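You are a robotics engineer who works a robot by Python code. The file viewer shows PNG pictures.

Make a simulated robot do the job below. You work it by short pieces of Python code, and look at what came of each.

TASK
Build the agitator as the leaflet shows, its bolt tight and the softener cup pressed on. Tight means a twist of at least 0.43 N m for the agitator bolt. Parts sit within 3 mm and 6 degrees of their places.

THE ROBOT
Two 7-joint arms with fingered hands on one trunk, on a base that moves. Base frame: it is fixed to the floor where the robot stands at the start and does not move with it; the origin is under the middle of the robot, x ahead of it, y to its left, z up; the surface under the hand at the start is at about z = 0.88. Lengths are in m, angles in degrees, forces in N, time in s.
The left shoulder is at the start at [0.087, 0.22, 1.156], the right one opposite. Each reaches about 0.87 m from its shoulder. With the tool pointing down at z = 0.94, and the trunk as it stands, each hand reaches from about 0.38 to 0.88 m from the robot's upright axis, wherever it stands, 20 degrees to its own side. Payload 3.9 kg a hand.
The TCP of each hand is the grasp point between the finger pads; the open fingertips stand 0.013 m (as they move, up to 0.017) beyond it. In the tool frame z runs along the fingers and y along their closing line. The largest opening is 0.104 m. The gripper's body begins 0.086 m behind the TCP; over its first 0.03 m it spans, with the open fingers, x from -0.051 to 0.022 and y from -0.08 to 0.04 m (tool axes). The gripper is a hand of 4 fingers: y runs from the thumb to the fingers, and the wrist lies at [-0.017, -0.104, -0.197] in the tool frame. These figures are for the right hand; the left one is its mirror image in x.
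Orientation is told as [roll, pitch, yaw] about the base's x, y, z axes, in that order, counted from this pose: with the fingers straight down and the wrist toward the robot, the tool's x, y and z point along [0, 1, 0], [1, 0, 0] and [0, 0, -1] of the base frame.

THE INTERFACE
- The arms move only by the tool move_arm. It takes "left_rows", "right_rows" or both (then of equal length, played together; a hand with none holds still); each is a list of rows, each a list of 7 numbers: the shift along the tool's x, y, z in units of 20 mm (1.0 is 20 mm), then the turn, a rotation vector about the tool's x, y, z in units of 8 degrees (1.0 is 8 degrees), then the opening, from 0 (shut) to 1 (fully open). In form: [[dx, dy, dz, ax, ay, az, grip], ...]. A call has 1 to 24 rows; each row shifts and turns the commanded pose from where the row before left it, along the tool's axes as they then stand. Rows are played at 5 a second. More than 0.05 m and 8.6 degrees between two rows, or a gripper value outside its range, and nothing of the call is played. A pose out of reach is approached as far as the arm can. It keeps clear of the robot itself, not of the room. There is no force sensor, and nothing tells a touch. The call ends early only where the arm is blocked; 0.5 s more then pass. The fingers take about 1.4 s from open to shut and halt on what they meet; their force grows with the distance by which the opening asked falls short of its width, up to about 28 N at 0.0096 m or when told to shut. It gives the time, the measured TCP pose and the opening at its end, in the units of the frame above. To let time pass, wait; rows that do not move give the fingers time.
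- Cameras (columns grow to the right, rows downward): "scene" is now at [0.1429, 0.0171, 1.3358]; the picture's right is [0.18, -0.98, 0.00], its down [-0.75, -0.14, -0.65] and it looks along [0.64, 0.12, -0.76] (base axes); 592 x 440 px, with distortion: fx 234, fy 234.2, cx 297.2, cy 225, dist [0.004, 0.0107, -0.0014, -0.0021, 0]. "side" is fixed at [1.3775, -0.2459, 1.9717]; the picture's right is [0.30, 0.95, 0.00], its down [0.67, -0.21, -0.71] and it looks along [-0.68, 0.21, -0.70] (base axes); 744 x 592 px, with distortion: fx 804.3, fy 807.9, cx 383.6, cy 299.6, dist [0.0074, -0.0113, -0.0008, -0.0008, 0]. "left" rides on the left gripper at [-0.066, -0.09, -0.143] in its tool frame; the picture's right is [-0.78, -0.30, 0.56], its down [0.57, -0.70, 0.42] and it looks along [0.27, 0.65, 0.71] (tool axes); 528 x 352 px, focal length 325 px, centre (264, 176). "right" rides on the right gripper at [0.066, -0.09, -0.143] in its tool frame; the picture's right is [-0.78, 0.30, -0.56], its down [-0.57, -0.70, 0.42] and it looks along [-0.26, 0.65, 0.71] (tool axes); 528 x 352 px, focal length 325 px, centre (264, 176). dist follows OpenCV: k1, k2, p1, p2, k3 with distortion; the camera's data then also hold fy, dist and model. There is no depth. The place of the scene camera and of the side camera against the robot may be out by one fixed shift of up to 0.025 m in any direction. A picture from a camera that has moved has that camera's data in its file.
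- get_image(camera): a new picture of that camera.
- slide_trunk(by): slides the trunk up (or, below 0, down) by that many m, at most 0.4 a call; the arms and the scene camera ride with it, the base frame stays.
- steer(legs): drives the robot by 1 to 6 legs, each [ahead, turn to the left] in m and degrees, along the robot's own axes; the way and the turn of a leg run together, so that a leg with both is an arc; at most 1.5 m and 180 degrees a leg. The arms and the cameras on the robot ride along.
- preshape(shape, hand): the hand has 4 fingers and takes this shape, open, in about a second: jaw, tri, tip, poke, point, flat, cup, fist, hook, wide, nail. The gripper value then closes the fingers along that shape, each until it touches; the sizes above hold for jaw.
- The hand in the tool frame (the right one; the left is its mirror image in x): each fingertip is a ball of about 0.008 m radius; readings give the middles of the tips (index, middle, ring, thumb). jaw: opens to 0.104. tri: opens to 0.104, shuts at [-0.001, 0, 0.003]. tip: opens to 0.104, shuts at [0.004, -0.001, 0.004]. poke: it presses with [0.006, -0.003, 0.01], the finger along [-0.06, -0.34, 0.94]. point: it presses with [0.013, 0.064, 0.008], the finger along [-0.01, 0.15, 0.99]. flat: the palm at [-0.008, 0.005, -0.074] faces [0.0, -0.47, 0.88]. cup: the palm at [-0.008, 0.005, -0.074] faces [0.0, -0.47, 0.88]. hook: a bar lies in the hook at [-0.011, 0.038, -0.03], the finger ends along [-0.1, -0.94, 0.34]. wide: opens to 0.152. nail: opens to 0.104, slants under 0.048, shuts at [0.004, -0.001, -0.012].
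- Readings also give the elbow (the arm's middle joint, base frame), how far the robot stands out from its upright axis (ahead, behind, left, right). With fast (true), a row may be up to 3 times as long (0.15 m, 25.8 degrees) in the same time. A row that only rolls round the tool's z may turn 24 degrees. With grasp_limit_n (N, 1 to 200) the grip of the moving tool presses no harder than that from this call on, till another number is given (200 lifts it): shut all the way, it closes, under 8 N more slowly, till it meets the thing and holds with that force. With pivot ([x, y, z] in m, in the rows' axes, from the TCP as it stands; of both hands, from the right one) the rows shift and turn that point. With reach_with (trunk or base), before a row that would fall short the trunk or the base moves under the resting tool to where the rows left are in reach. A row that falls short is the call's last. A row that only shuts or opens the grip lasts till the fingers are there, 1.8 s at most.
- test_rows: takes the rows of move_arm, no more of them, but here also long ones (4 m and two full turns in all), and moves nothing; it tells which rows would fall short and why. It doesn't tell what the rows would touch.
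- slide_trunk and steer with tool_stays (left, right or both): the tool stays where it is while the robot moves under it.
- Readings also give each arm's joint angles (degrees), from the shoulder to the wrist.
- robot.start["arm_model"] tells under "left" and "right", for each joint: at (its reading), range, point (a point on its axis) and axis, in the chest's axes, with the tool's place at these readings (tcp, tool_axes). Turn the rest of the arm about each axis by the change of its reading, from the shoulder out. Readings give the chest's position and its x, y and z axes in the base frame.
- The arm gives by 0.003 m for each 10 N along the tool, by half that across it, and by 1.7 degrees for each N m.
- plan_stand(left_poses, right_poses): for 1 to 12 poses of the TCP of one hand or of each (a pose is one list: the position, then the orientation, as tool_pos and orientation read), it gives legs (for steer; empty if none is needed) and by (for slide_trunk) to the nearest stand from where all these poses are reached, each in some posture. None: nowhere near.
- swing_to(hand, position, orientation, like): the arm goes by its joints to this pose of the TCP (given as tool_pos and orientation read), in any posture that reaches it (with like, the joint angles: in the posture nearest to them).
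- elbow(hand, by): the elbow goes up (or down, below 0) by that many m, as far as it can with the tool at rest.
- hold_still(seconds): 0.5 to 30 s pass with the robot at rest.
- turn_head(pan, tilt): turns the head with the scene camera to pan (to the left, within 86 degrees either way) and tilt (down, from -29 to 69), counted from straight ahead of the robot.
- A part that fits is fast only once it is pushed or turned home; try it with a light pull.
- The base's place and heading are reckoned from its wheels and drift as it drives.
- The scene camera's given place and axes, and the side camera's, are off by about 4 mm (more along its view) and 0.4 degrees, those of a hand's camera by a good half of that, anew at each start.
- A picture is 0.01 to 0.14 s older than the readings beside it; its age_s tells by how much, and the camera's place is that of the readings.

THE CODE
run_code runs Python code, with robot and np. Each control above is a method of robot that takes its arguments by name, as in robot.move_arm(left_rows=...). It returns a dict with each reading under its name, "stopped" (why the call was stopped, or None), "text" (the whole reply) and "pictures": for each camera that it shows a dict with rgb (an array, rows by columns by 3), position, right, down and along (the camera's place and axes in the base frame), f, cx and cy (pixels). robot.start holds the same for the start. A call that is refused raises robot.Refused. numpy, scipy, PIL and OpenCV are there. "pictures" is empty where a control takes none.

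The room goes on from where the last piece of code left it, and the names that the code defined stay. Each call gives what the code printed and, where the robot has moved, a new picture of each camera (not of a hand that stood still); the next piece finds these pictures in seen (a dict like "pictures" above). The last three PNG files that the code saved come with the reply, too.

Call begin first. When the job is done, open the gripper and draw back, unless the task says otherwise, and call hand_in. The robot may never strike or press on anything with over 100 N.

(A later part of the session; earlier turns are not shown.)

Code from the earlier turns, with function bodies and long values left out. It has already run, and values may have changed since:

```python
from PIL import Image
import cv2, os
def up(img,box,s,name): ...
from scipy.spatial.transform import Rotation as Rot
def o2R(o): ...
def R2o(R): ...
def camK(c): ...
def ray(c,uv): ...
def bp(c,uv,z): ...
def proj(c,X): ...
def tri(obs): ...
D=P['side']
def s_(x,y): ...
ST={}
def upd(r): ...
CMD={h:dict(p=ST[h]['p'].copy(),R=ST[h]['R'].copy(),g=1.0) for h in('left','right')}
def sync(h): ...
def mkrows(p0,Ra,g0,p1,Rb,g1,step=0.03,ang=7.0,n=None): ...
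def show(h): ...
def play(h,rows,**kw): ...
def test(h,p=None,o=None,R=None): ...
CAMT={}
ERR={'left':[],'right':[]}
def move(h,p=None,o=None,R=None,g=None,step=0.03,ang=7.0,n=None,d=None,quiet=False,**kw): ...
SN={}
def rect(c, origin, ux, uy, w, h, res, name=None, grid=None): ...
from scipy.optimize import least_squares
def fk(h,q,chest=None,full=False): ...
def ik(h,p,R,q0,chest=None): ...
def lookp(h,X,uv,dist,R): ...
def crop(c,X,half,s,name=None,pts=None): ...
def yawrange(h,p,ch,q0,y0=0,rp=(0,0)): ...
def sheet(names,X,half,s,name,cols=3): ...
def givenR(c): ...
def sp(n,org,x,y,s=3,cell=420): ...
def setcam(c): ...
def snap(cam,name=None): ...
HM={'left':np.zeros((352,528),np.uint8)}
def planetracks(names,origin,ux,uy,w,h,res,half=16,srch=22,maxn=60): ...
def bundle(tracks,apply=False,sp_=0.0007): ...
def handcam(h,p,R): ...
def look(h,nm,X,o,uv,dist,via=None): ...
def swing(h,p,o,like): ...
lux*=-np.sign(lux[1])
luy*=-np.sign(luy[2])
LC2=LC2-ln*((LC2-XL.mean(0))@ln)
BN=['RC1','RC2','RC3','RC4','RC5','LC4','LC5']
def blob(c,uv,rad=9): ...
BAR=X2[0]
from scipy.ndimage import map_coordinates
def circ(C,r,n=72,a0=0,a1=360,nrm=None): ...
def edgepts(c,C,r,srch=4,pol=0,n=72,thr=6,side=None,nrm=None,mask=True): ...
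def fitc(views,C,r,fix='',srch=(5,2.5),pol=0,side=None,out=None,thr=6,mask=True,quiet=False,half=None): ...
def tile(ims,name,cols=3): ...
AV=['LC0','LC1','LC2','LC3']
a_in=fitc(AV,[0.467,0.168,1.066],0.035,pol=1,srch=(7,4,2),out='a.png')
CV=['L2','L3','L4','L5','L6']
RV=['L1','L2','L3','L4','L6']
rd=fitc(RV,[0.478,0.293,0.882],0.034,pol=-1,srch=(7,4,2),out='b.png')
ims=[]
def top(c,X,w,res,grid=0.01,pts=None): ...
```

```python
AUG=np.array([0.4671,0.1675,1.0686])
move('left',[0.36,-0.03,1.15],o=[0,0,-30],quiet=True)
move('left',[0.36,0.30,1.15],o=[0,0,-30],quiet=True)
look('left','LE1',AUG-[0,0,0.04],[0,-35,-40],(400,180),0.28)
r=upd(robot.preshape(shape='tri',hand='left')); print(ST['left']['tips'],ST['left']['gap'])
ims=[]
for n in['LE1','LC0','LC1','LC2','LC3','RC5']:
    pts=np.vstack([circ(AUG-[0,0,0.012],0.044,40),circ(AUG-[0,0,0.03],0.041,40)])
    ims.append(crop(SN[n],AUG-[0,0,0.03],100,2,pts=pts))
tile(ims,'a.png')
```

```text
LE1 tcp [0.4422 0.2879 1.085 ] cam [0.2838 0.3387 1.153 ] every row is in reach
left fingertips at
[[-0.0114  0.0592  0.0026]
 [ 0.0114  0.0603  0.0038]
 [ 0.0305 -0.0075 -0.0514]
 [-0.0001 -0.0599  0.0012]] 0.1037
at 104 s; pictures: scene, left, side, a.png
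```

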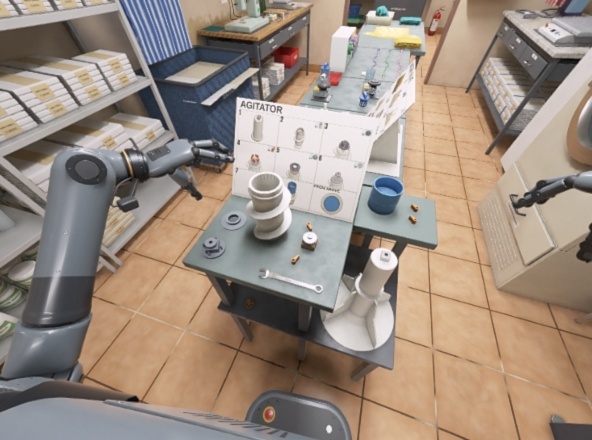

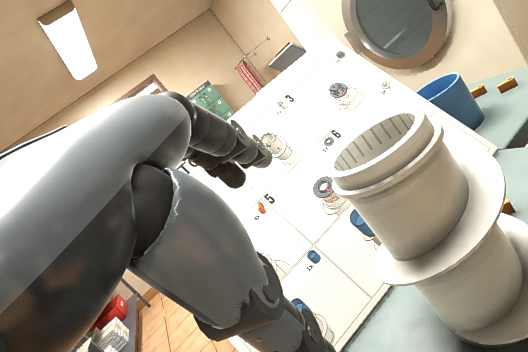

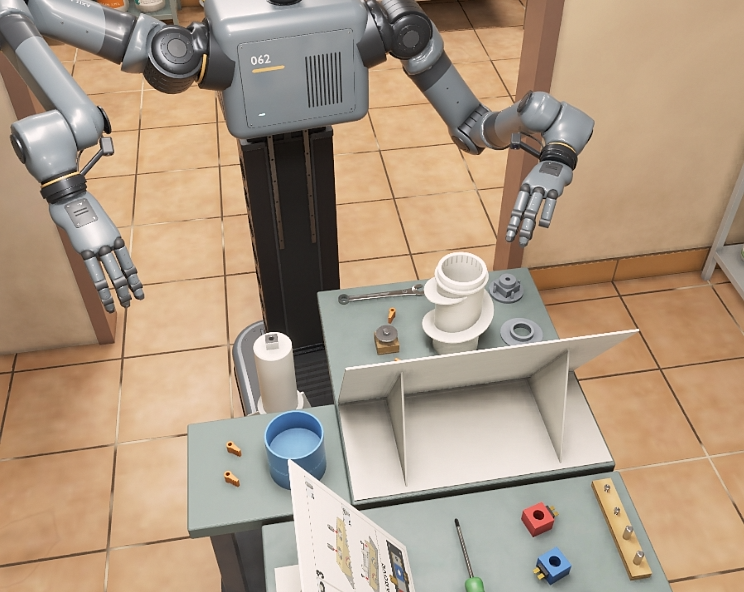

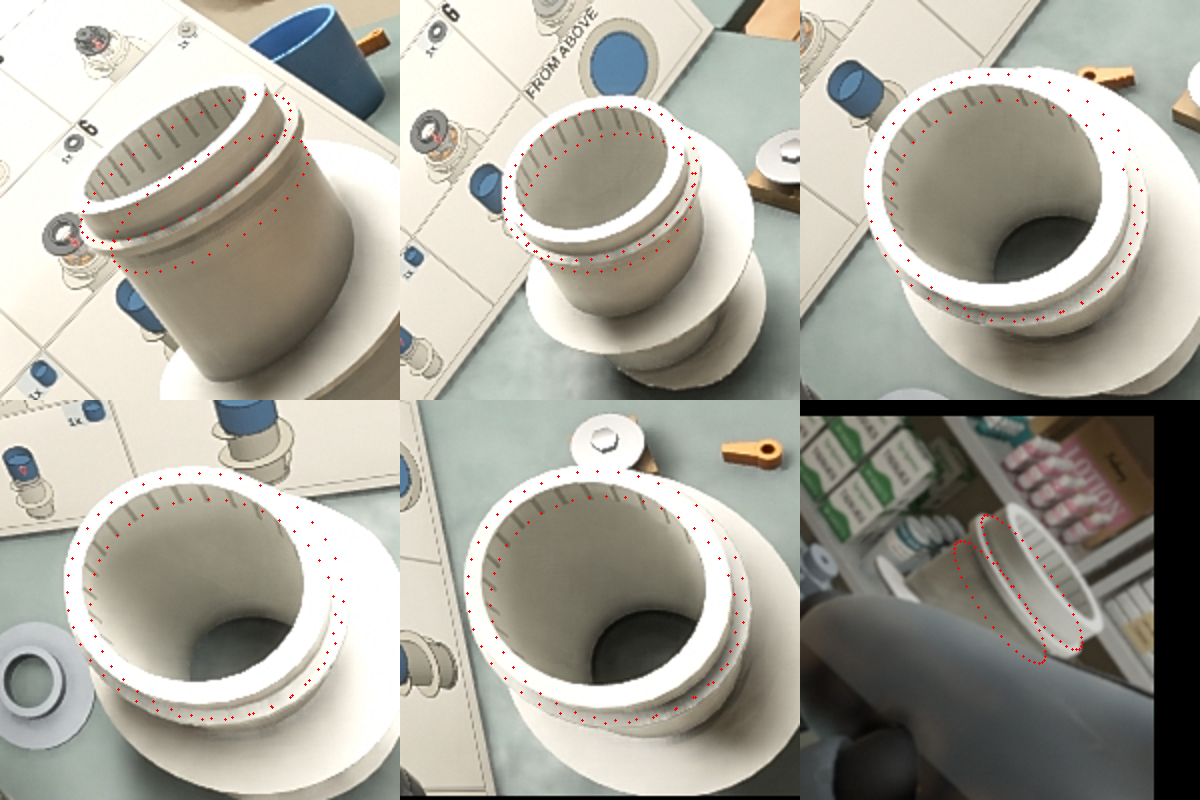

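```python
def lp(u,v): return LC2+lux*u+luy*v
ims=[rect(SN[n],lp(0.152,0.108),lux,luy,0.1,0.1,0.0002) for n in['RD5','RD6','RD2']]
ims+=[rect(SN[n],lp(0.013,-0.06),lux,luy,0.1,0.1,0.0002) for n in['LC1','L0']]+[rect(SN['LC2'],lp(-0.125,-0.068),lux,luy,0.1,0.1,0.0002)]
tile(ims,'a.png')
ims=[rect(SN[n],lp(-0.125,0.028),lux,luy,0.06,0.06,0.00012) for n in['LC2','L0','L2']]+[rect(SN[n],lp(0.013,0.028),lux,luy,0.06,0.06,0.00012) for n in['LC2','LC1']]+[rect(SN['RD6'],lp(0.152,-0.055),lux,luy,0.06,0.06,0.00012)]
tile(ims,'b.png')
tile([top(n,AUG-[0,0,0.028],0.16,0.00032,grid=0.02) for n in['LC0','LC1','LC2','LC3']]+[top(dict(D,position=D['position']+[0.005,0.007,-0.003]),AUG-[0,0,0.028],0.16,0.00032,grid=0.02)],'c.png')
```

```text
at 104 s; pictures: a.png, b.png, c.png
```

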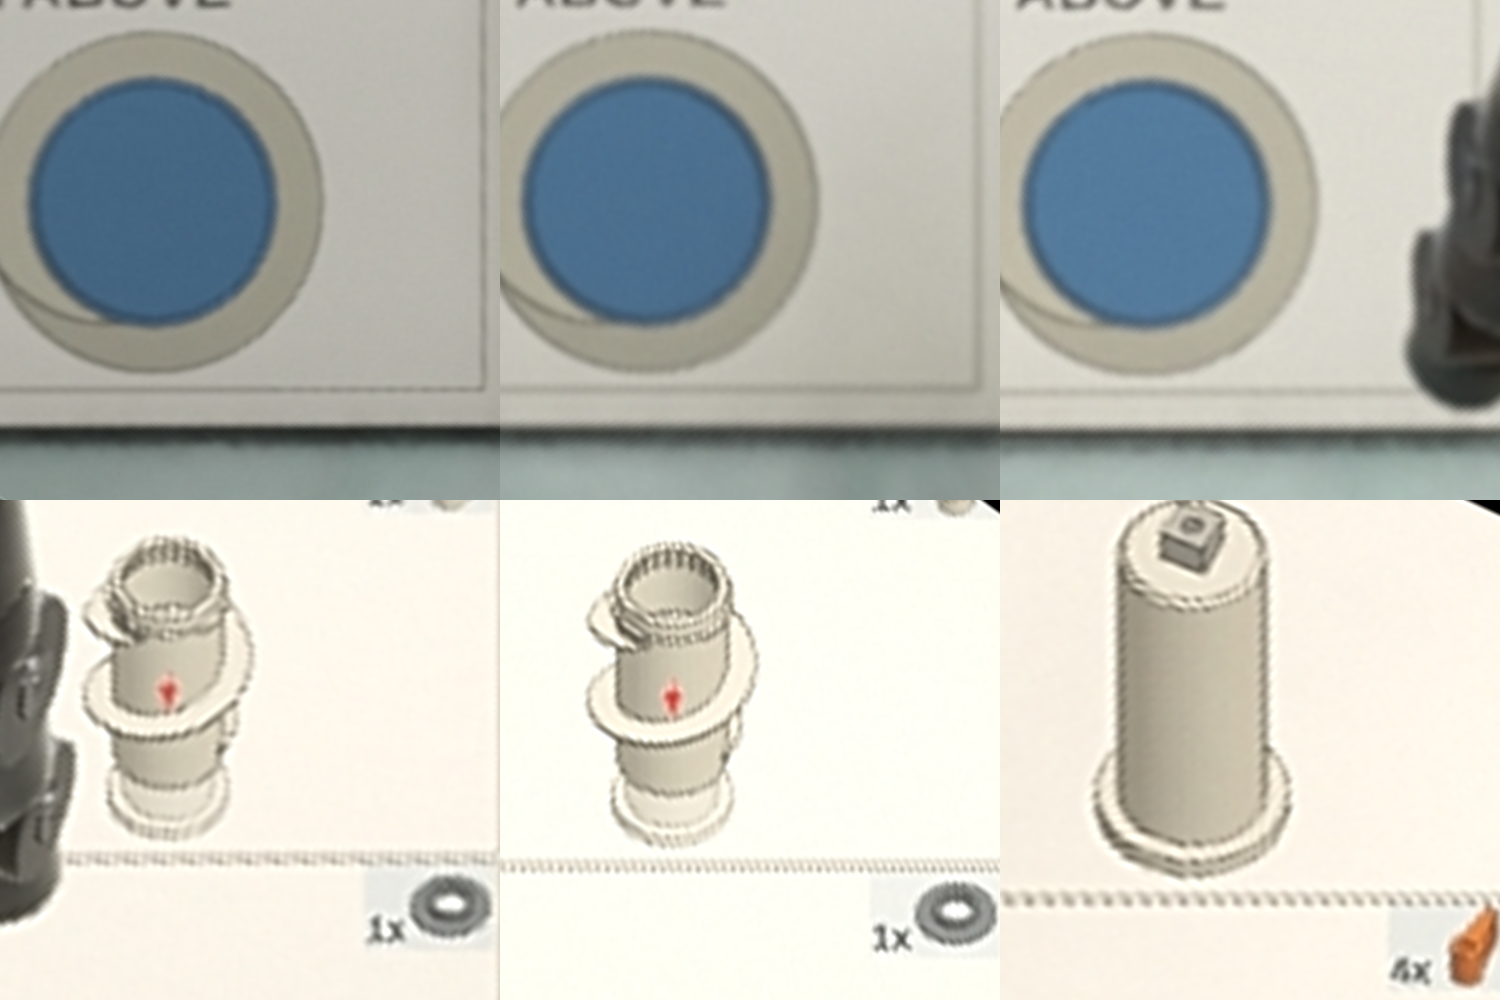

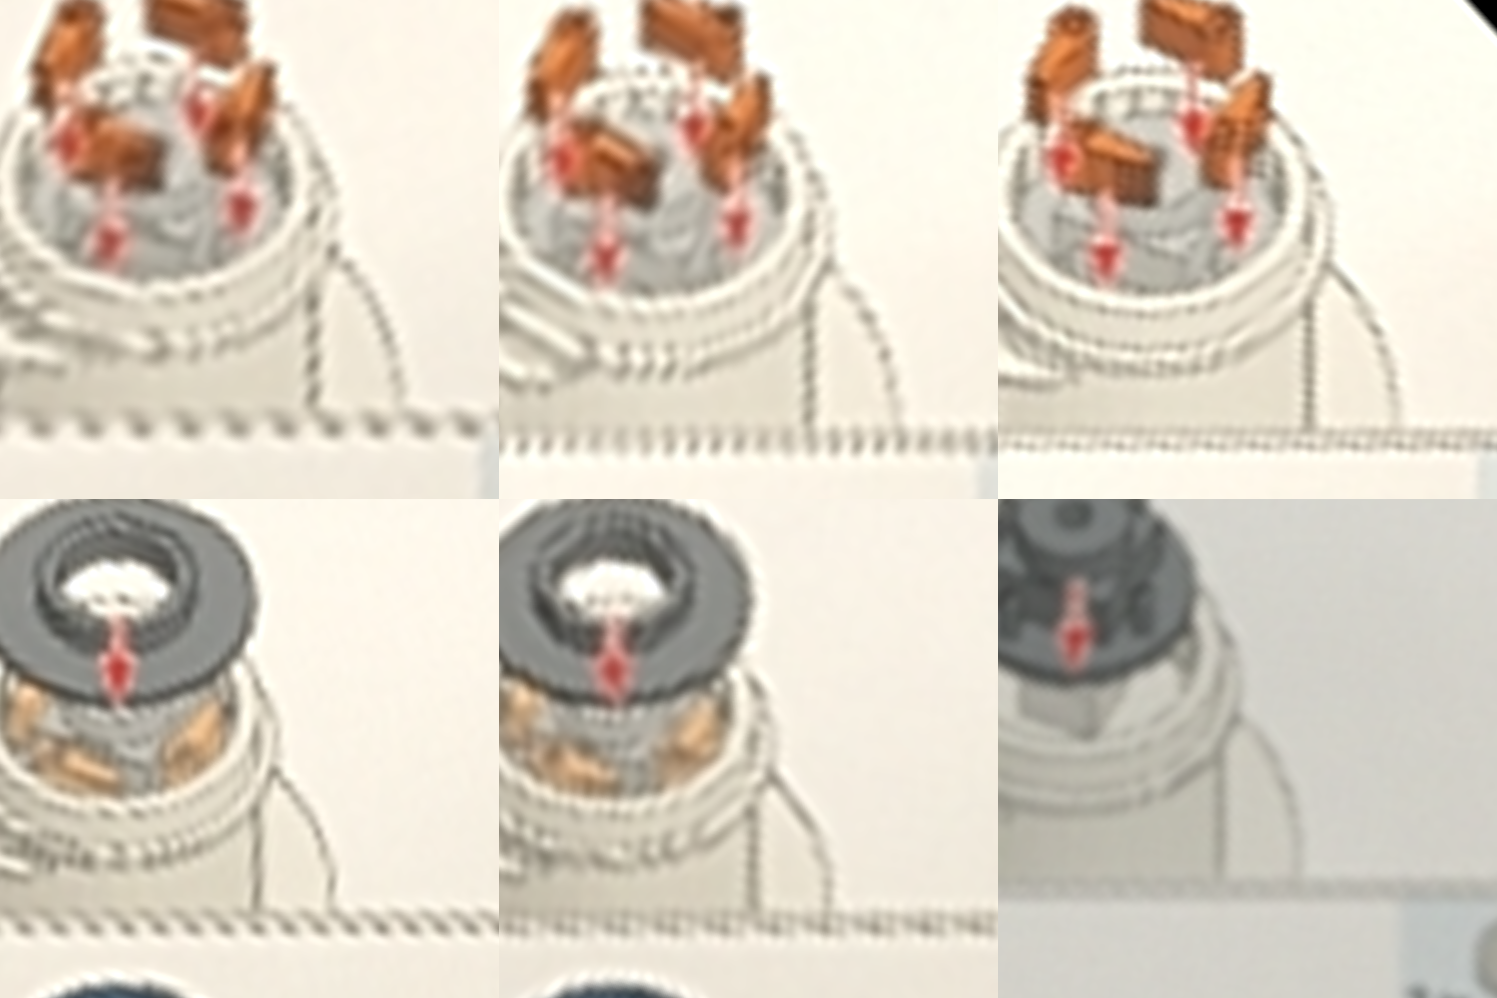

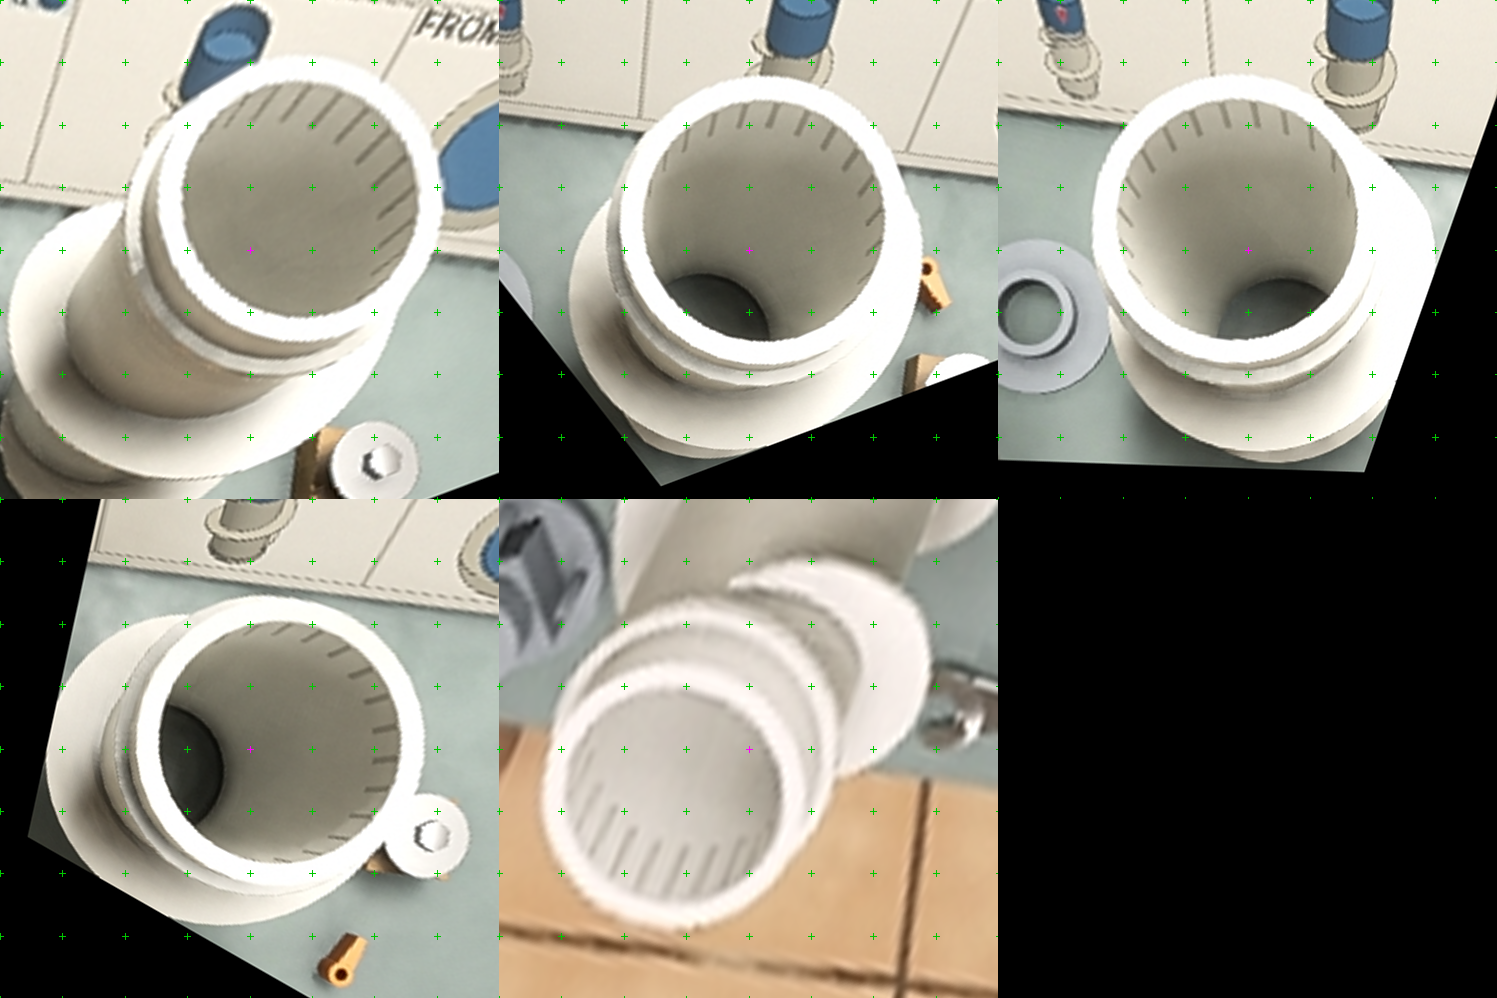

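```python
def grip(h,g,wait=0,**kw):
    r=play(h,[[0,0,0,0,0,0,float(g)]]*(1+wait),**kw); CMD[h]['g']=g
    return r
def shape(h,s):
    r=upd(robot.preshape(shape=s,hand=h)); CMD[h]['g']=1.0; return r
move('left',[0.36,0.32,1.15],o=[0,0,-30],quiet=True)
TAB={}
for s in('tri','tip','nail'):
    shape('left',s); print(s); TAB[s]=[]
    for g in(1,0.8,0.6,0.45,0.35,0.26,0.18,0.1,0):
        grip('left',g,1); T=ST['left']['tips']; TAB[s].append((g,ST['left']['gap'],T.copy())); print(g,ST['left']['gap'],(T*1000).round(1).tolist())
        if g==0.26: snap('left','shape_'+s)
tile([SN['shape_'+s]['rgb'] for s in('tri','tip','nail')],'a.png')
```

```text
tri
1 0.1036 [[-11.4, 59.2, 2.6], [11.4, 60.3, 3.8], [29.2, -8.4, -52.4], [-0.1, -59.9, 1.2]]
0.8 0.082 [[-10.8, 49.1, 3.9], [11.7, 49.4, 4.4], [29.6, -6.8, -54.0], [-0.1, -50.8, 3.0]]
0.6 0.0642 [[-11.0, 38.8, 4.1], [11.3, 37.9, 4.4], [29.6, -6.8, -54.0], [0.8, -39.4, 3.0]]
0.45 0.0466 [[-10.1, 30.7, 3.5], [10.4, 30.8, 4.3], [29.9, -7.1, -52.8], [0.6, -32.6, 2.9]]
0.35 0.0365 [[-9.0, 25.5, 3.3], [11.0, 26.8, 3.6], [30.2, -6.4, -53.5], [0.3, -27.7, 2.7]]
0.26 0.0275 [[-8.5, 21.5, 4.9], [10.5, 20.6, 4.0], [30.2, -6.4, -53.5], [-0.3, -22.7, 2.6]]
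0.18 0.0181 [[-9.0, 17.4, 3.7], [11.2, 17.0, 4.1], [30.2, -6.4, -53.5], [-0.2, -16.9, 2.8]]
0.1 0.0105 [[-8.5, 13.3, 3.8], [11.3, 13.2, 4.0], [30.2, -6.4, -53.5], [-0.2, -14.0, 2.7]]
0 0.0003 [[-6.9, 5.0, 3.9], [11.4, 2.1, 2.5], [29.7, -7.4, -57.1], [0.5, -3.6, 1.7]]
tip
1 0.102 [[-12.4, 54.6, 4.6], [10.9, -3.4, -45.7], [30.2, -6.5, -53.5], [-0.4, -60.4, 1.1]]
0.8 0.0814 [[-10.3, 40.0, 5.1], [10.7, -4.6, -46.7], [29.6, -7.0, -54.6], [0.3, -43.5, 4.2]]
0.6 0.0631 [[-10.0, 37.3, 4.4], [11.9, -2.9, -45.2], [29.9, -7.3, -53.9], [-0.5, -40.1, 3.0]]
0.45 0.0458 [[-8.7, 29.7, 4.6], [11.9, -2.9, -45.2], [29.9, -7.3, -53.9], [1.0, -32.9, 3.0]]
0.35 0.0374 [[-8.6, 24.0, 3.8], [10.7, -2.4, -46.0], [29.9, -7.3, -53.9], [-0.2, -26.1, 2.4]]
0.26 0.0263 [[-9.4, 19.4, 4.1], [10.7, -2.4, -46.0], [29.9, -7.3, -53.9], [0.0, -22.3, 2.6]]
0.18 0.018 [[-8.0, 15.4, 4.1], [10.7, -2.4, -46.0], [29.9, -7.3, -53.9], [-0.3, -17.5, 3.1]]
0.1 0.0088 [[-7.7, 11.2, 3.9], [11.1, -4.2, -46.0], [29.9, -7.3, -53.9], [0.1, -12.5, 2.2]]
0 0.0 [[-5.8, -9.9, -2.2], [11.4, -2.9, -49.7], [30.0, -6.4, -58.1], [3.4, 5.9, -2.4]]
nail
1 0.0915 [[-11.3, 58.5, 3.2], [12.1, -4.3, -46.1], [30.5, -6.8, -53.8], [0.0, -59.9, 0.9]]
0.8 0.0816 [[-10.9, 46.9, 5.3], [12.1, -4.3, -46.1], [30.5, -6.8, -53.8], [0.7, -47.4, 2.7]]
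0.6 0.0654 [[-8.3, 25.8, -2.1], [10.7, -2.8, -51.3], [29.6, -7.3, -59.3], [-0.8, -26.6, -1.6]]
0.45 0.0456 [[-10.2, 29.0, -12.0], [10.8, -3.1, -46.5], [29.9, -6.5, -54.7], [-1.0, -31.2, -12.8]]
0.35 0.0359 [[-9.5, 25.1, -11.4], [10.8, -3.1, -46.5], [29.9, -6.5, -54.7], [-1.1, -27.5, -13.0]]
0.26 0.0272 [[-9.5, 20.1, -12.7], [10.8, -3.1, -46.5], [29.9, -6.5, -54.7], [-0.2, -22.0, -12.4]]
0.18 0.0178 [[-8.7, 16.8, -11.5], [10.8, -3.1, -46.5], [29.9, -6.5, -54.7], [-0.2, -17.8, -12.9]]
0.1 0.0097 [[-7.6, 12.6, -10.7], [10.8, -3.1, -46.5], [29.9, -6.5, -54.7], [-1.2, -13.9, -13.1]]
0 0.0 [[-7.0, 1.2, -12.4], [10.0, -3.6, -50.5], [29.9, -7.2, -58.0], [1.7, -1.7, -15.7]]
at 141 s; pictures: scene, left, side, a.png
```

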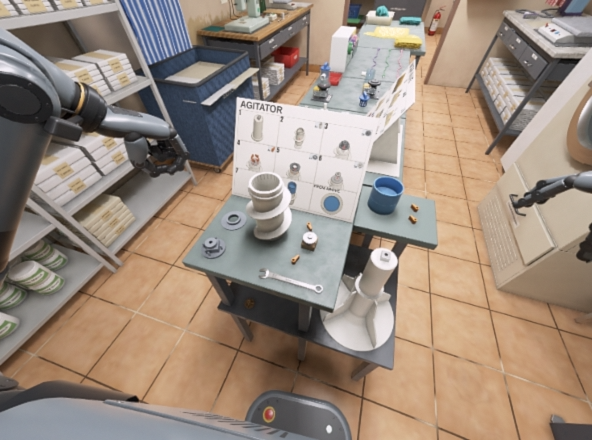

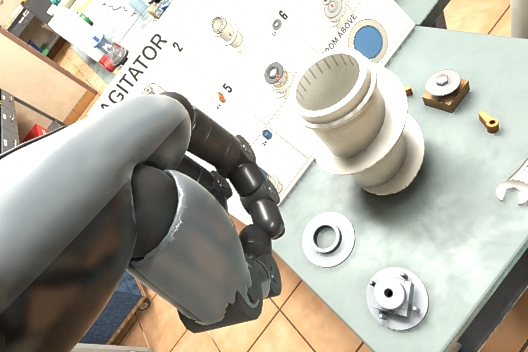

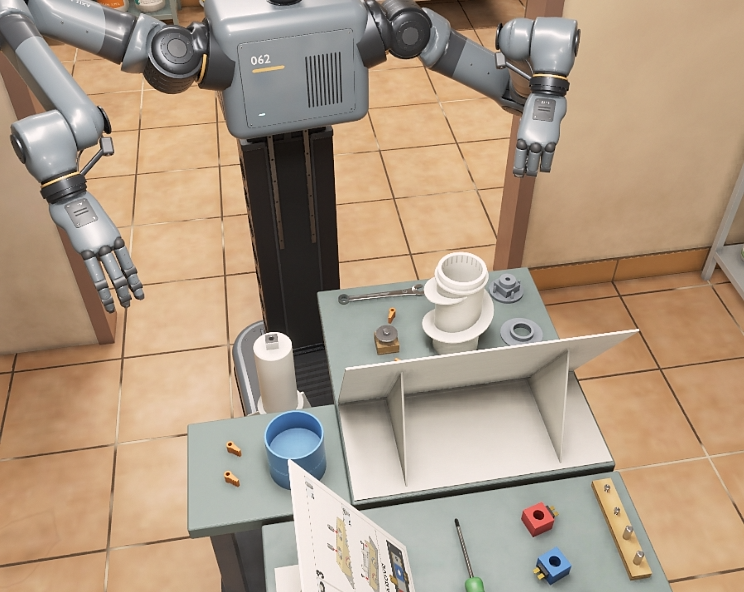

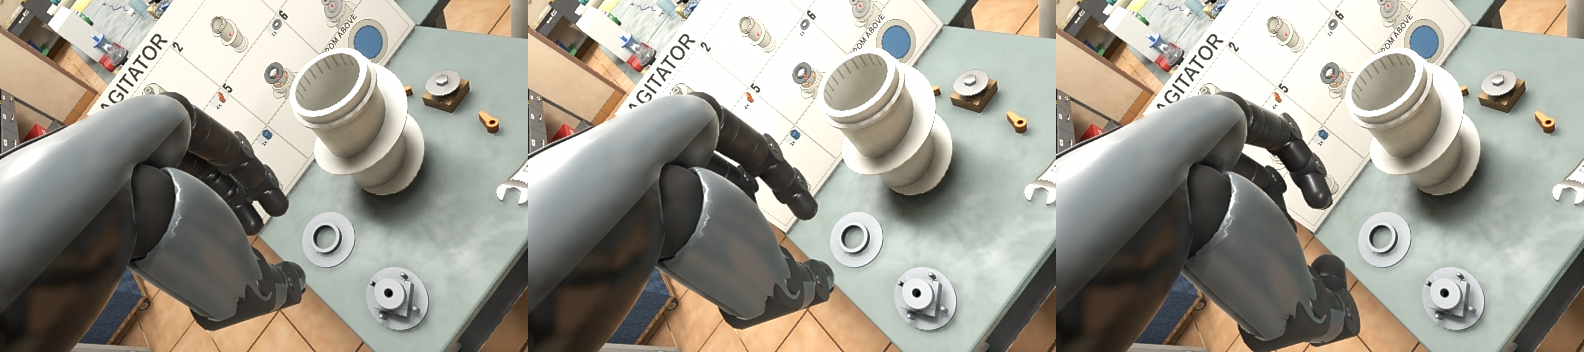

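```python
shape('left','tri')
def recenter(h,k=12,apply=True):
    E=np.array(ERR[h][-k:]); m=np.median(E,0); print(h,'mean err',m.round(2),len(E))
    if apply and len(E)>=5:
        CMD[h]['p']=CMD[h]['p']+m[:3]/1000*len(E)/(len(E)+3); ERR[h]=[]
recenter('left',20);recenter('right',20)
move('left',[AUG[0],AUG[1],1.14],o=[0,0,-70])
print(test('left',[AUG[0],AUG[1],1.0656]))
move('left',[AUG[0],AUG[1],1.095],step=0.015)
c=snap('left','G1'); x=fitc([c],AUG,0.0344,fix='zr',pol=1,srch=(3,2),out='a.png')
```

```text
left mean err [-0.9  -0.61 -0.07 -0.04 -0.16 -0.  ] 10
right mean err [-0.11  0.04 -0.71 -0.09 -0.04  0.  ] 15
left p [0.4657 0.1661 1.1406] o [  0.1   0.2 -69.8] gap 0.1024 q [44.5, 47.0, -12.5, 106.7, 84.8, -95.1, -20.5] elb [0.1832, 0.4021, 1.1406] t 146.4
   err mm [-1.4 -1.4  0.6] deg [ 0.2 -0.   0.2]
every row is in reach
left fingertips at the last pose, as now bent (base frame): [[0.475, 0.114, 1.062], [0.499, 0.117, 1.062], [0.494, 0.185, 1.12], [0.448, 0.225, 1.065]]
left p [0.4692 0.1663 1.0949] o [  0.   -0.1 -70.2] gap 0.1024 q [39.6, 46.2, -14.1, 107.2, 82.0, -91.2, -23.5] elb [0.168, 0.4033, 1.1219] t 147.5
   err mm [ 2.1 -1.2 -0.1] deg [-0.1 -0.  -0.2]
circle [0.4683 0.1659 1.0686 0.0344] n 5 med 0.76
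at 147 s; pictures: scene, left, side, a.png
```

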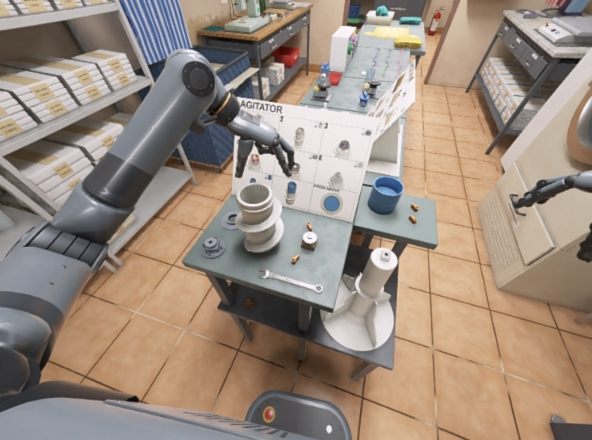

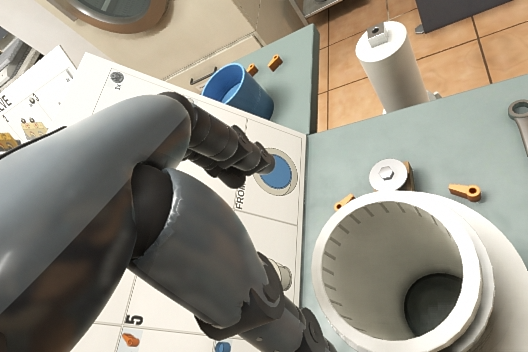

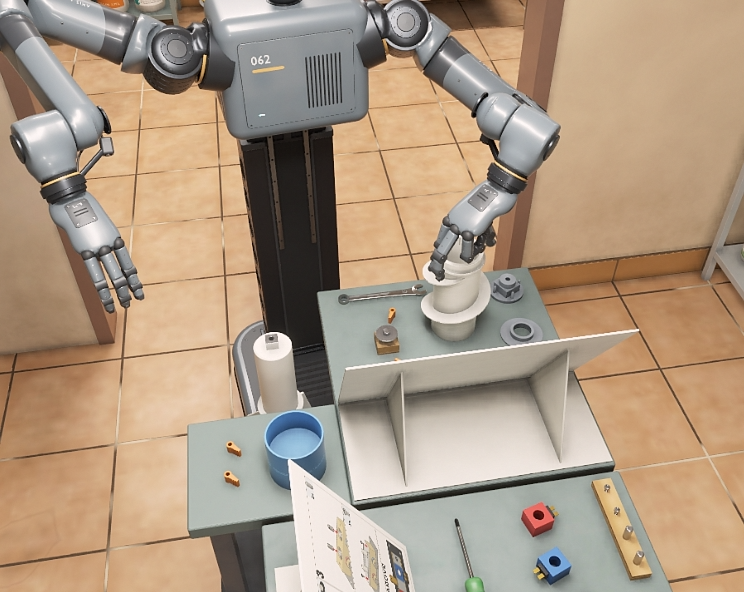

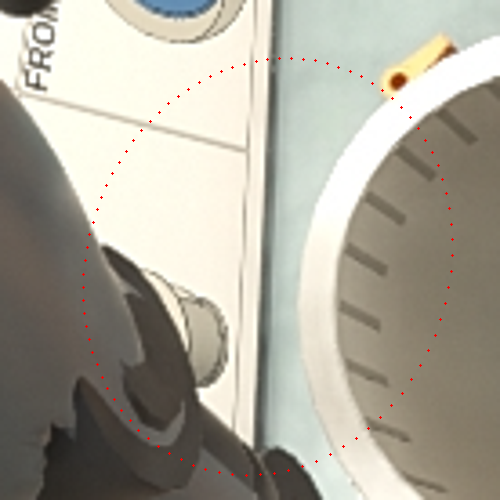

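```python
g=bp(SN['G1'],(393,263),1.0686); print(g)
x=fitc(['G1'],g,0.0344,fix='zr',pol=1,srch=(8,4,2))
move('left',d=[0,0,0.05],step=0.02,quiet=True)
look('left','G2',x[:3],[0,0,-70],(410,230),0.24)
look('left','G3',x[:3],[0,0,-20],(410,230),0.24)
for n in('G1','G2','G3'): fitc([n],x[:3],0.0344,fix='zr',pol=1,srch=(4,2))
x=fitc(['G1','G2','G3'],x[:3],0.0344,pol=1,srch=(4,2),out='a.png')
```

```text
[0.4153 0.1813 1.0686]
circle [0.4202 0.1811 1.0686 0.0344] n 72 med 0.11
G2 tcp [0.4768 0.2014 1.1482] cam [0.3879 0.2618 1.2923] every row is in reach
left fingertips at
G3 tcp [0.441  0.2375 1.1482] cam [0.3376 0.2082 1.2923] every row is in reach
left fingertips at
circle [0.4202 0.1811 1.0686 0.0344] n 72 med 0.11
circle [0.4188 0.1807 1.0686 0.0344] n 20 med 0.59
circle [0.4121 0.1813 1.0686 0.0344] n 72 med 0.09
circle [0.418  0.1835 1.0775 0.0327] n 96 med 0.08
at 152 s; pictures: scene, left, side, a.png
```

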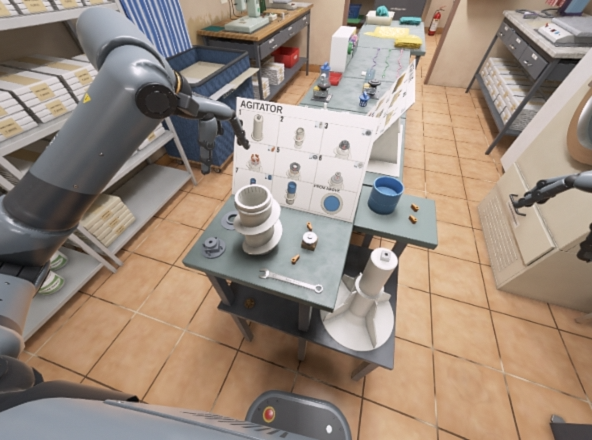

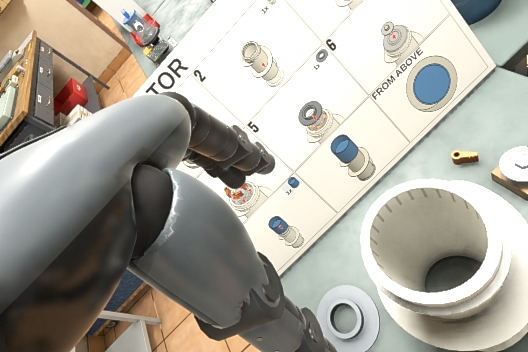

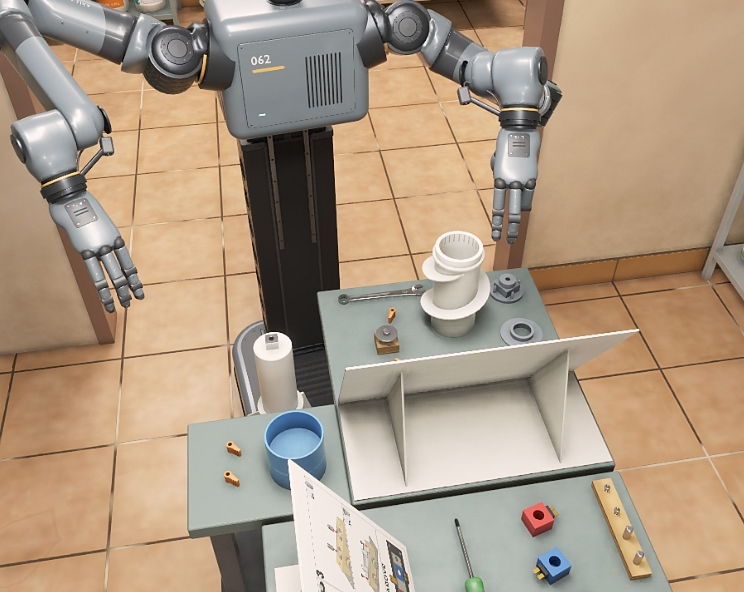

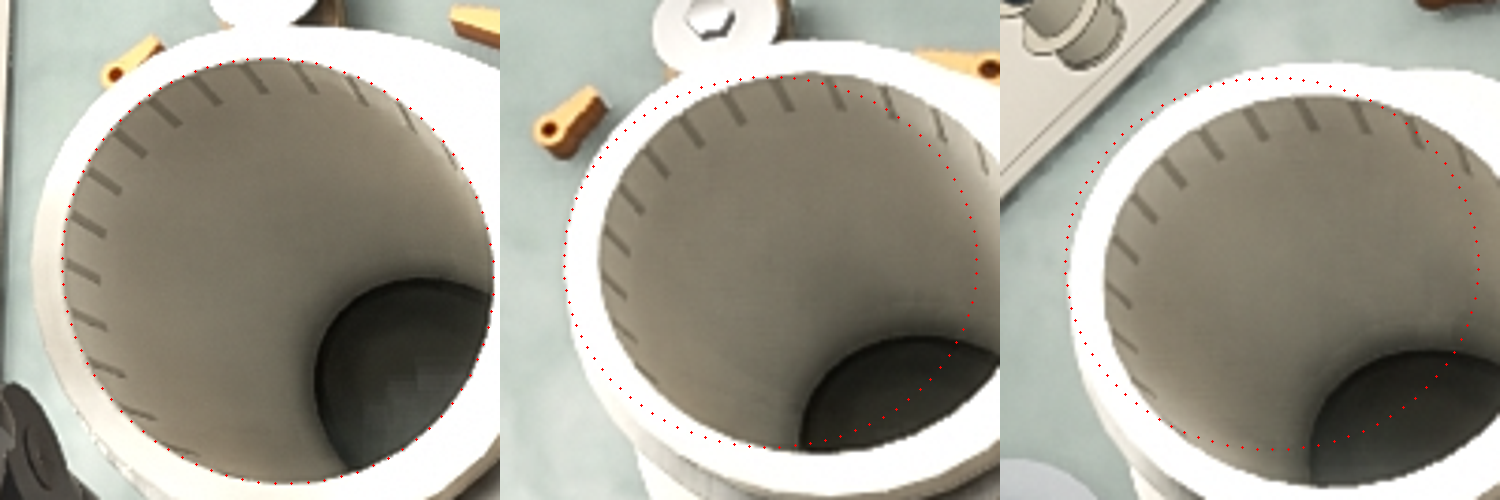

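```python
robot.hold_still(seconds=2); snap('left','G4')
g=[0.4121,0.1813,1.0686]
for n in('G2','G3','G4'): fitc([n],g,0.0344,fix='zr',pol=1,srch=(4,2))
x=fitc(['G2','G3','G4'],g,0.0344,pol=1,srch=(4,2))
AUG=np.array([x[0],x[1],1.0686])
move('left',[AUG[0],AUG[1],1.14],o=[0,0,-70],quiet=True)
move('left',[AUG[0],AUG[1],1.095],step=0.015)
robot.hold_still(seconds=1.5)
c=snap('left','G5'); x=fitc([c],AUG,0.0344,fix='zr',pol=1,srch=(3,2),out='a.png')
```

```text
circle [0.4124 0.182  1.0686 0.0344] n 71 med 0.08
circle [0.4121 0.1813 1.0686 0.0344] n 72 med 0.08
circle [0.412  0.1814 1.0686 0.0344] n 72 med 0.07
circle [0.4126 0.1812 1.0667 0.0347] n 216 med 0.09
left p [0.4146 0.1815 1.0932] o [  0.2   0.  -69.9] gap 0.1024 q [29.8, 50.9, -7.8, 119.9, 85.1, -91.4, -20.0] elb [0.1276, 0.4299, 1.1112] t 157.2
   err mm [ 2.   0.3 -1.8] deg [ 0.1 -0.2  0.1]
circle [0.4122 0.182  1.0686 0.0344] n 44 med 0.17
at 159 s; pictures: scene, left, side, a.png
```

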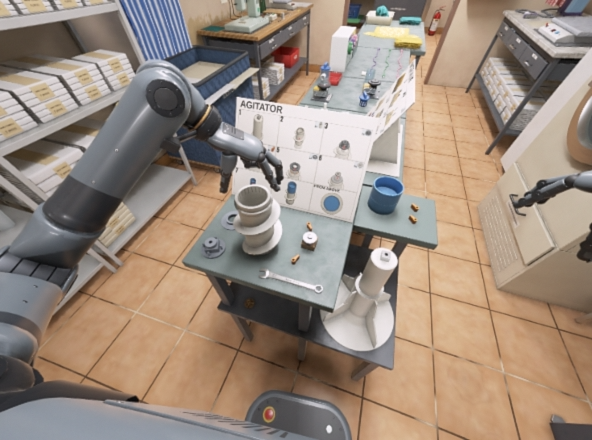

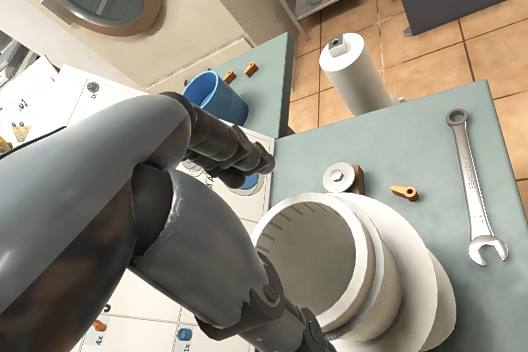

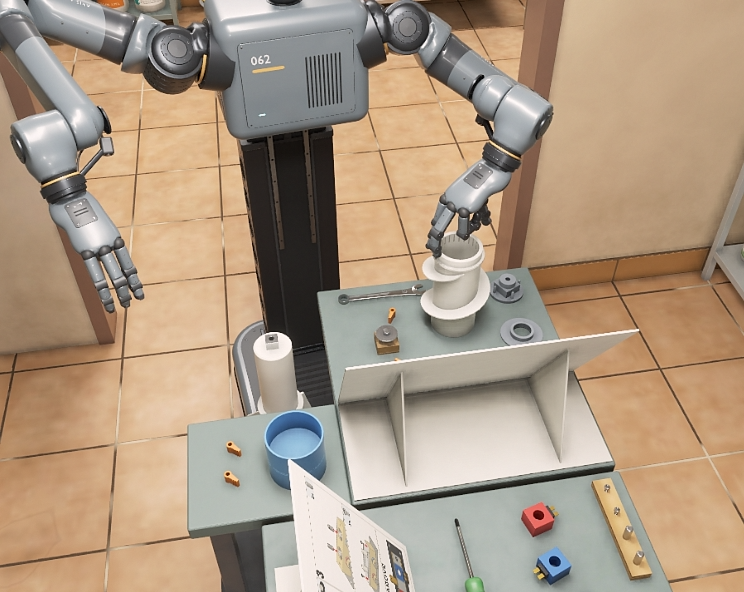

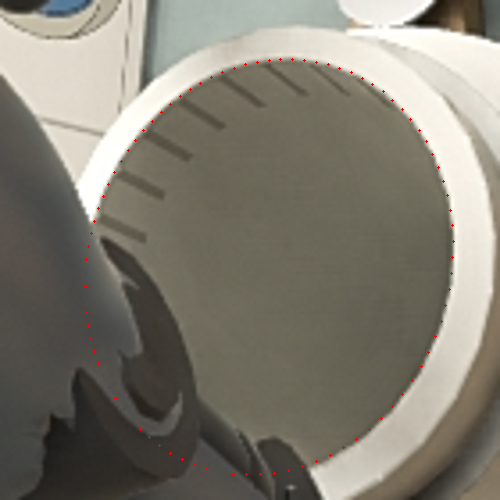

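```python
AUG=np.array([0.4124,0.1816,1.0683])
move('left',[AUG[0],AUG[1],1.0652],step=0.008)
c=snap('left','G6'); x=fitc([c],AUG,0.0344,fix='zr',pol=1,srch=(3,2))
if np.linalg.norm(x[:2]-AUG[:2])<0.003:
    move('left',g=0.85,n=2,quiet=True); move('left',g=0.74,n=4,quiet=True); grip('left',0.55,2); show('left'); print(ST['left']['tips'])
    move('left',d=[0,0,0.012],step=0.004); print(ST['left']['tips'])
    c=snap('left','G7'); x=fitc([c],AUG+[0,0,0.012],0.0344,fix='r',pol=1,srch=(4,2),out='a.png')
```

```text
left p [0.4133 0.1831 1.0643] o [  0.1  -0.1 -69.9] gap 0.1024 q [26.1, 49.5, -8.8, 120.0, 82.0, -89.4, -22.5] elb [0.1128, 0.4279, 1.095] t 159.8
   err mm [ 0.9  1.5 -0.9] deg [-0.1 -0.1  0.1]
circle [0.4122 0.1816 1.0683 0.0344] n 34 med 0.11
left p [0.4133 0.1833 1.0645] o [  0.2  -0.1 -69.9] gap 0.0791 q [26.0, 49.5, -8.7, 120.1, 82.0, -89.4, -22.5] elb [0.1143, 0.4283, 1.0972] t 163.2
[[-0.0106  0.0454  0.0045]
 [ 0.0107  0.0447  0.0044]
 [ 0.0297 -0.0048 -0.065 ]
 [ 0.0016 -0.0431  0.0034]]
left p [0.4143 0.1819 1.0777] o [  0.2   0.  -69.9] gap 0.0791 q [27.5, 49.8, -8.2, 120.1, 83.1, -90.5, -21.4] elb [0.1199, 0.4293, 1.1044] t 164.4
   err mm [1.9 0.3 0.5] deg [ 0.1 -0.2  0.1]
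[[-0.0106  0.0454  0.0045]
 [ 0.0107  0.0447  0.0044]
 [ 0.0297 -0.0048 -0.065 ]
 [ 0.0016 -0.0431  0.0034]]
circle [0.413  0.1794 1.0818 0.0344] n 29 med 0.06
at 164 s; pictures: scene, left, side, a.png
```

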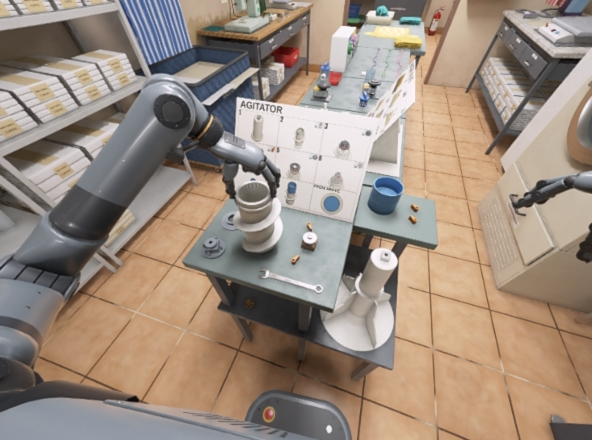

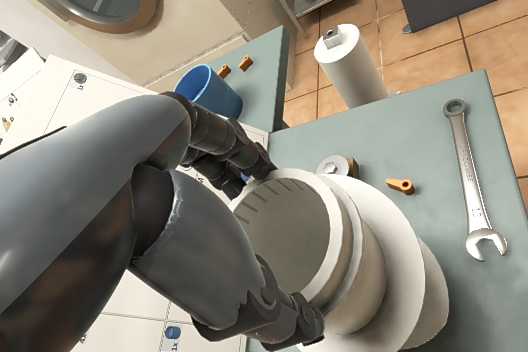

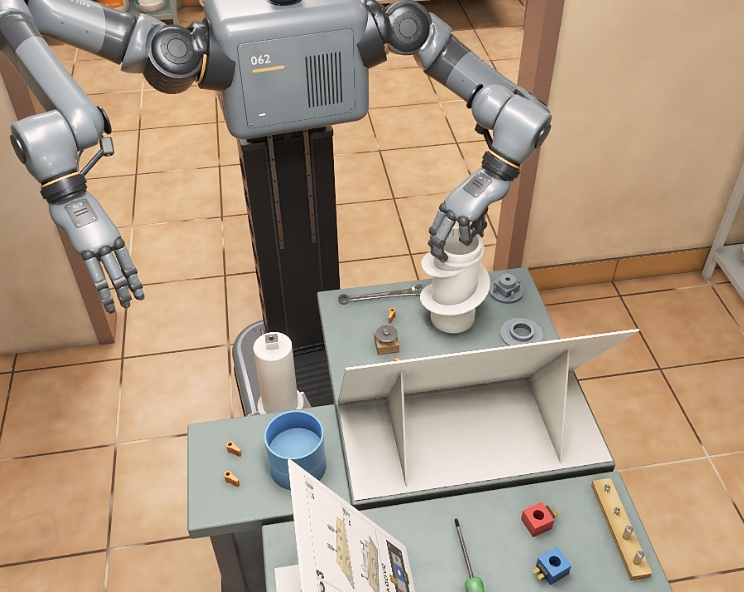

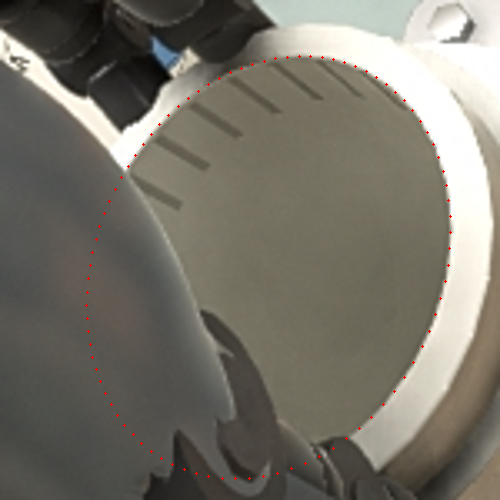

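```python
move('left',[AUG[0],AUG[1],1.145],step=0.015,quiet=True)
print(test('left',[BAR[0],BAR[1],1.145],o=[0,0,-50]))
move('left',[BAR[0],BAR[1],1.145],o=[0,0,-50],step=0.015)
print(test('left',[BAR[0],BAR[1],0.935]))
T=[BAR[0],BAR[1],0.95]
for o in([0,-35,70],[0,-35,15]):
    R=o2R(o);p=lookp('right',T,(140,200),0.30,R);print(p,p+R@CAMT['right']['p'],test('right',p,R=R))
```

```text
every row is in reach
left fingertips at the last pose, as now bent (base frame): [[0.426, -0.199, 1.141], [0.442, -0.184, 1.142], [0.424, -0.133, 1.21], [0.377, -0.123, 1.142]]
left p [ 0.4044 -0.1559  1.145 ] o [  0.2  -0.1 -50. ] gap 0.0783 q [67.7, 17.9, -47.4, 105.9, 51.2, -87.7, 34.6] elb [0.264, 0.2304, 1.1711] t 171.0
   err mm [0.9 1.3 0. ] deg [ 0.1 -0.2  0. ]
every row is in reach
left fingertips at the last pose, as now bent (base frame): [[0.425, -0.198, 0.931], [0.442, -0.183, 0.932], [0.424, -0.133, 1.0], [0.377, -0.123, 0.932]]
[ 0.4238 -0.282   1.0267] [ 0.3101 -0.4052  1.0906] every row is in reach
right fingertips at the last pose, as now bent (base frame): [[0.429, -0.231, 1.058], [0.451, -0.237, 1.058], [0.473, -0.248, 1.061], [0.407, -0.327, 0.991]]
[ 0.3129 -0.2454  1.0267] [ 0.1468 -0.223   1.0906] every row is in reach
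right fingertips at the last pose, as now bent (base frame): [[0.358, -0.221, 1.058], [0.365, -0.243, 1.058], [0.369, -0.267, 1.061], [0.265, -0.258, 0.991]]
at 171 s; pictures: scene, left, side
```

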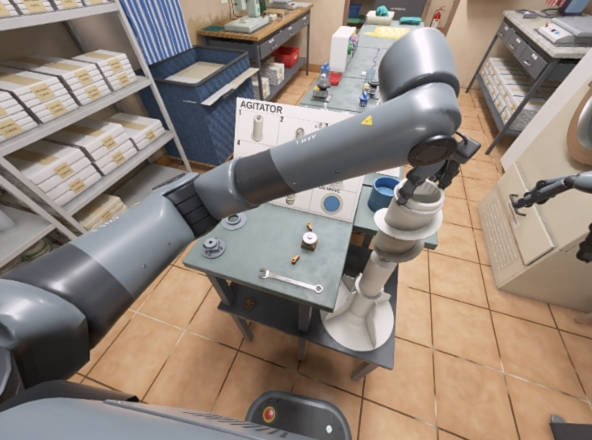

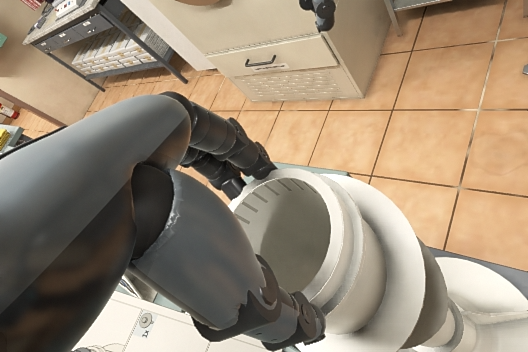

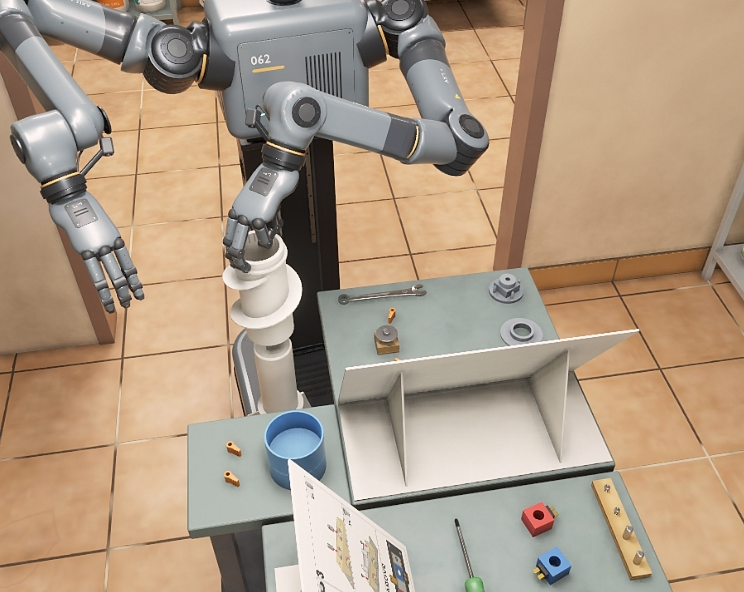

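```python
move('left',[BAR[0],BAR[1],1.108],step=0.008)
grip('right',0.25)
T=[BAR[0],BAR[1],0.95]
look('right','H1',T,[0,-40,70],(130,190),0.35)
look('right','H2',T,[0,-40,15],(130,190),0.33)
def cylpts(C,z,r): return circ([C[0],C[1],z],r,60)
pts=np.vstack([cylpts(BAR,0.9152,0.0338),cylpts(BAR,0.926,0.041),cylpts(BAR,1.1115,0.041)])
tile([crop(SN[n],[BAR[0],BAR[1],0.93],70,5,pts=pts) for n in('H1','H2')],'a.png')
tile([cv2.resize(SN[n]['rgb'],None,fx=1.5,fy=1.5) for n in('H1','H2')],'b.png')
```

```text
left p [ 0.4034 -0.1561  1.1086] o [  0.2  -0.1 -50. ] gap 0.0783 q [63.7, 18.6, -50.5, 106.8, 47.8, -84.5, 34.4] elb [0.2583, 0.2376, 1.1512] t 172.6
   err mm [-0.1  1.1  0.6] deg [ 0.1 -0.2  0. ]
H1 tcp [ 0.4178 -0.3365  1.0335] cam [ 0.3024 -0.4644  1.0837] right hand would fall short: row 8, 9, 1
H2 tcp [ 0.2825 -0.2664  1.0258] cam [ 0.1115 -0.2453  1.0761] right hand would fall short: row 6, 7, 8
Traceback (most recent call last):
  File "code36", line 9, in <module>
    tile([crop(SN[n],[BAR[0],BAR[1],0.93],70,5,pts=pts) for n in('H1','H2')],'a.png')
               ~~^^^
KeyError: 'H1'
at 175 s; pictures: scene, right, left, side
```

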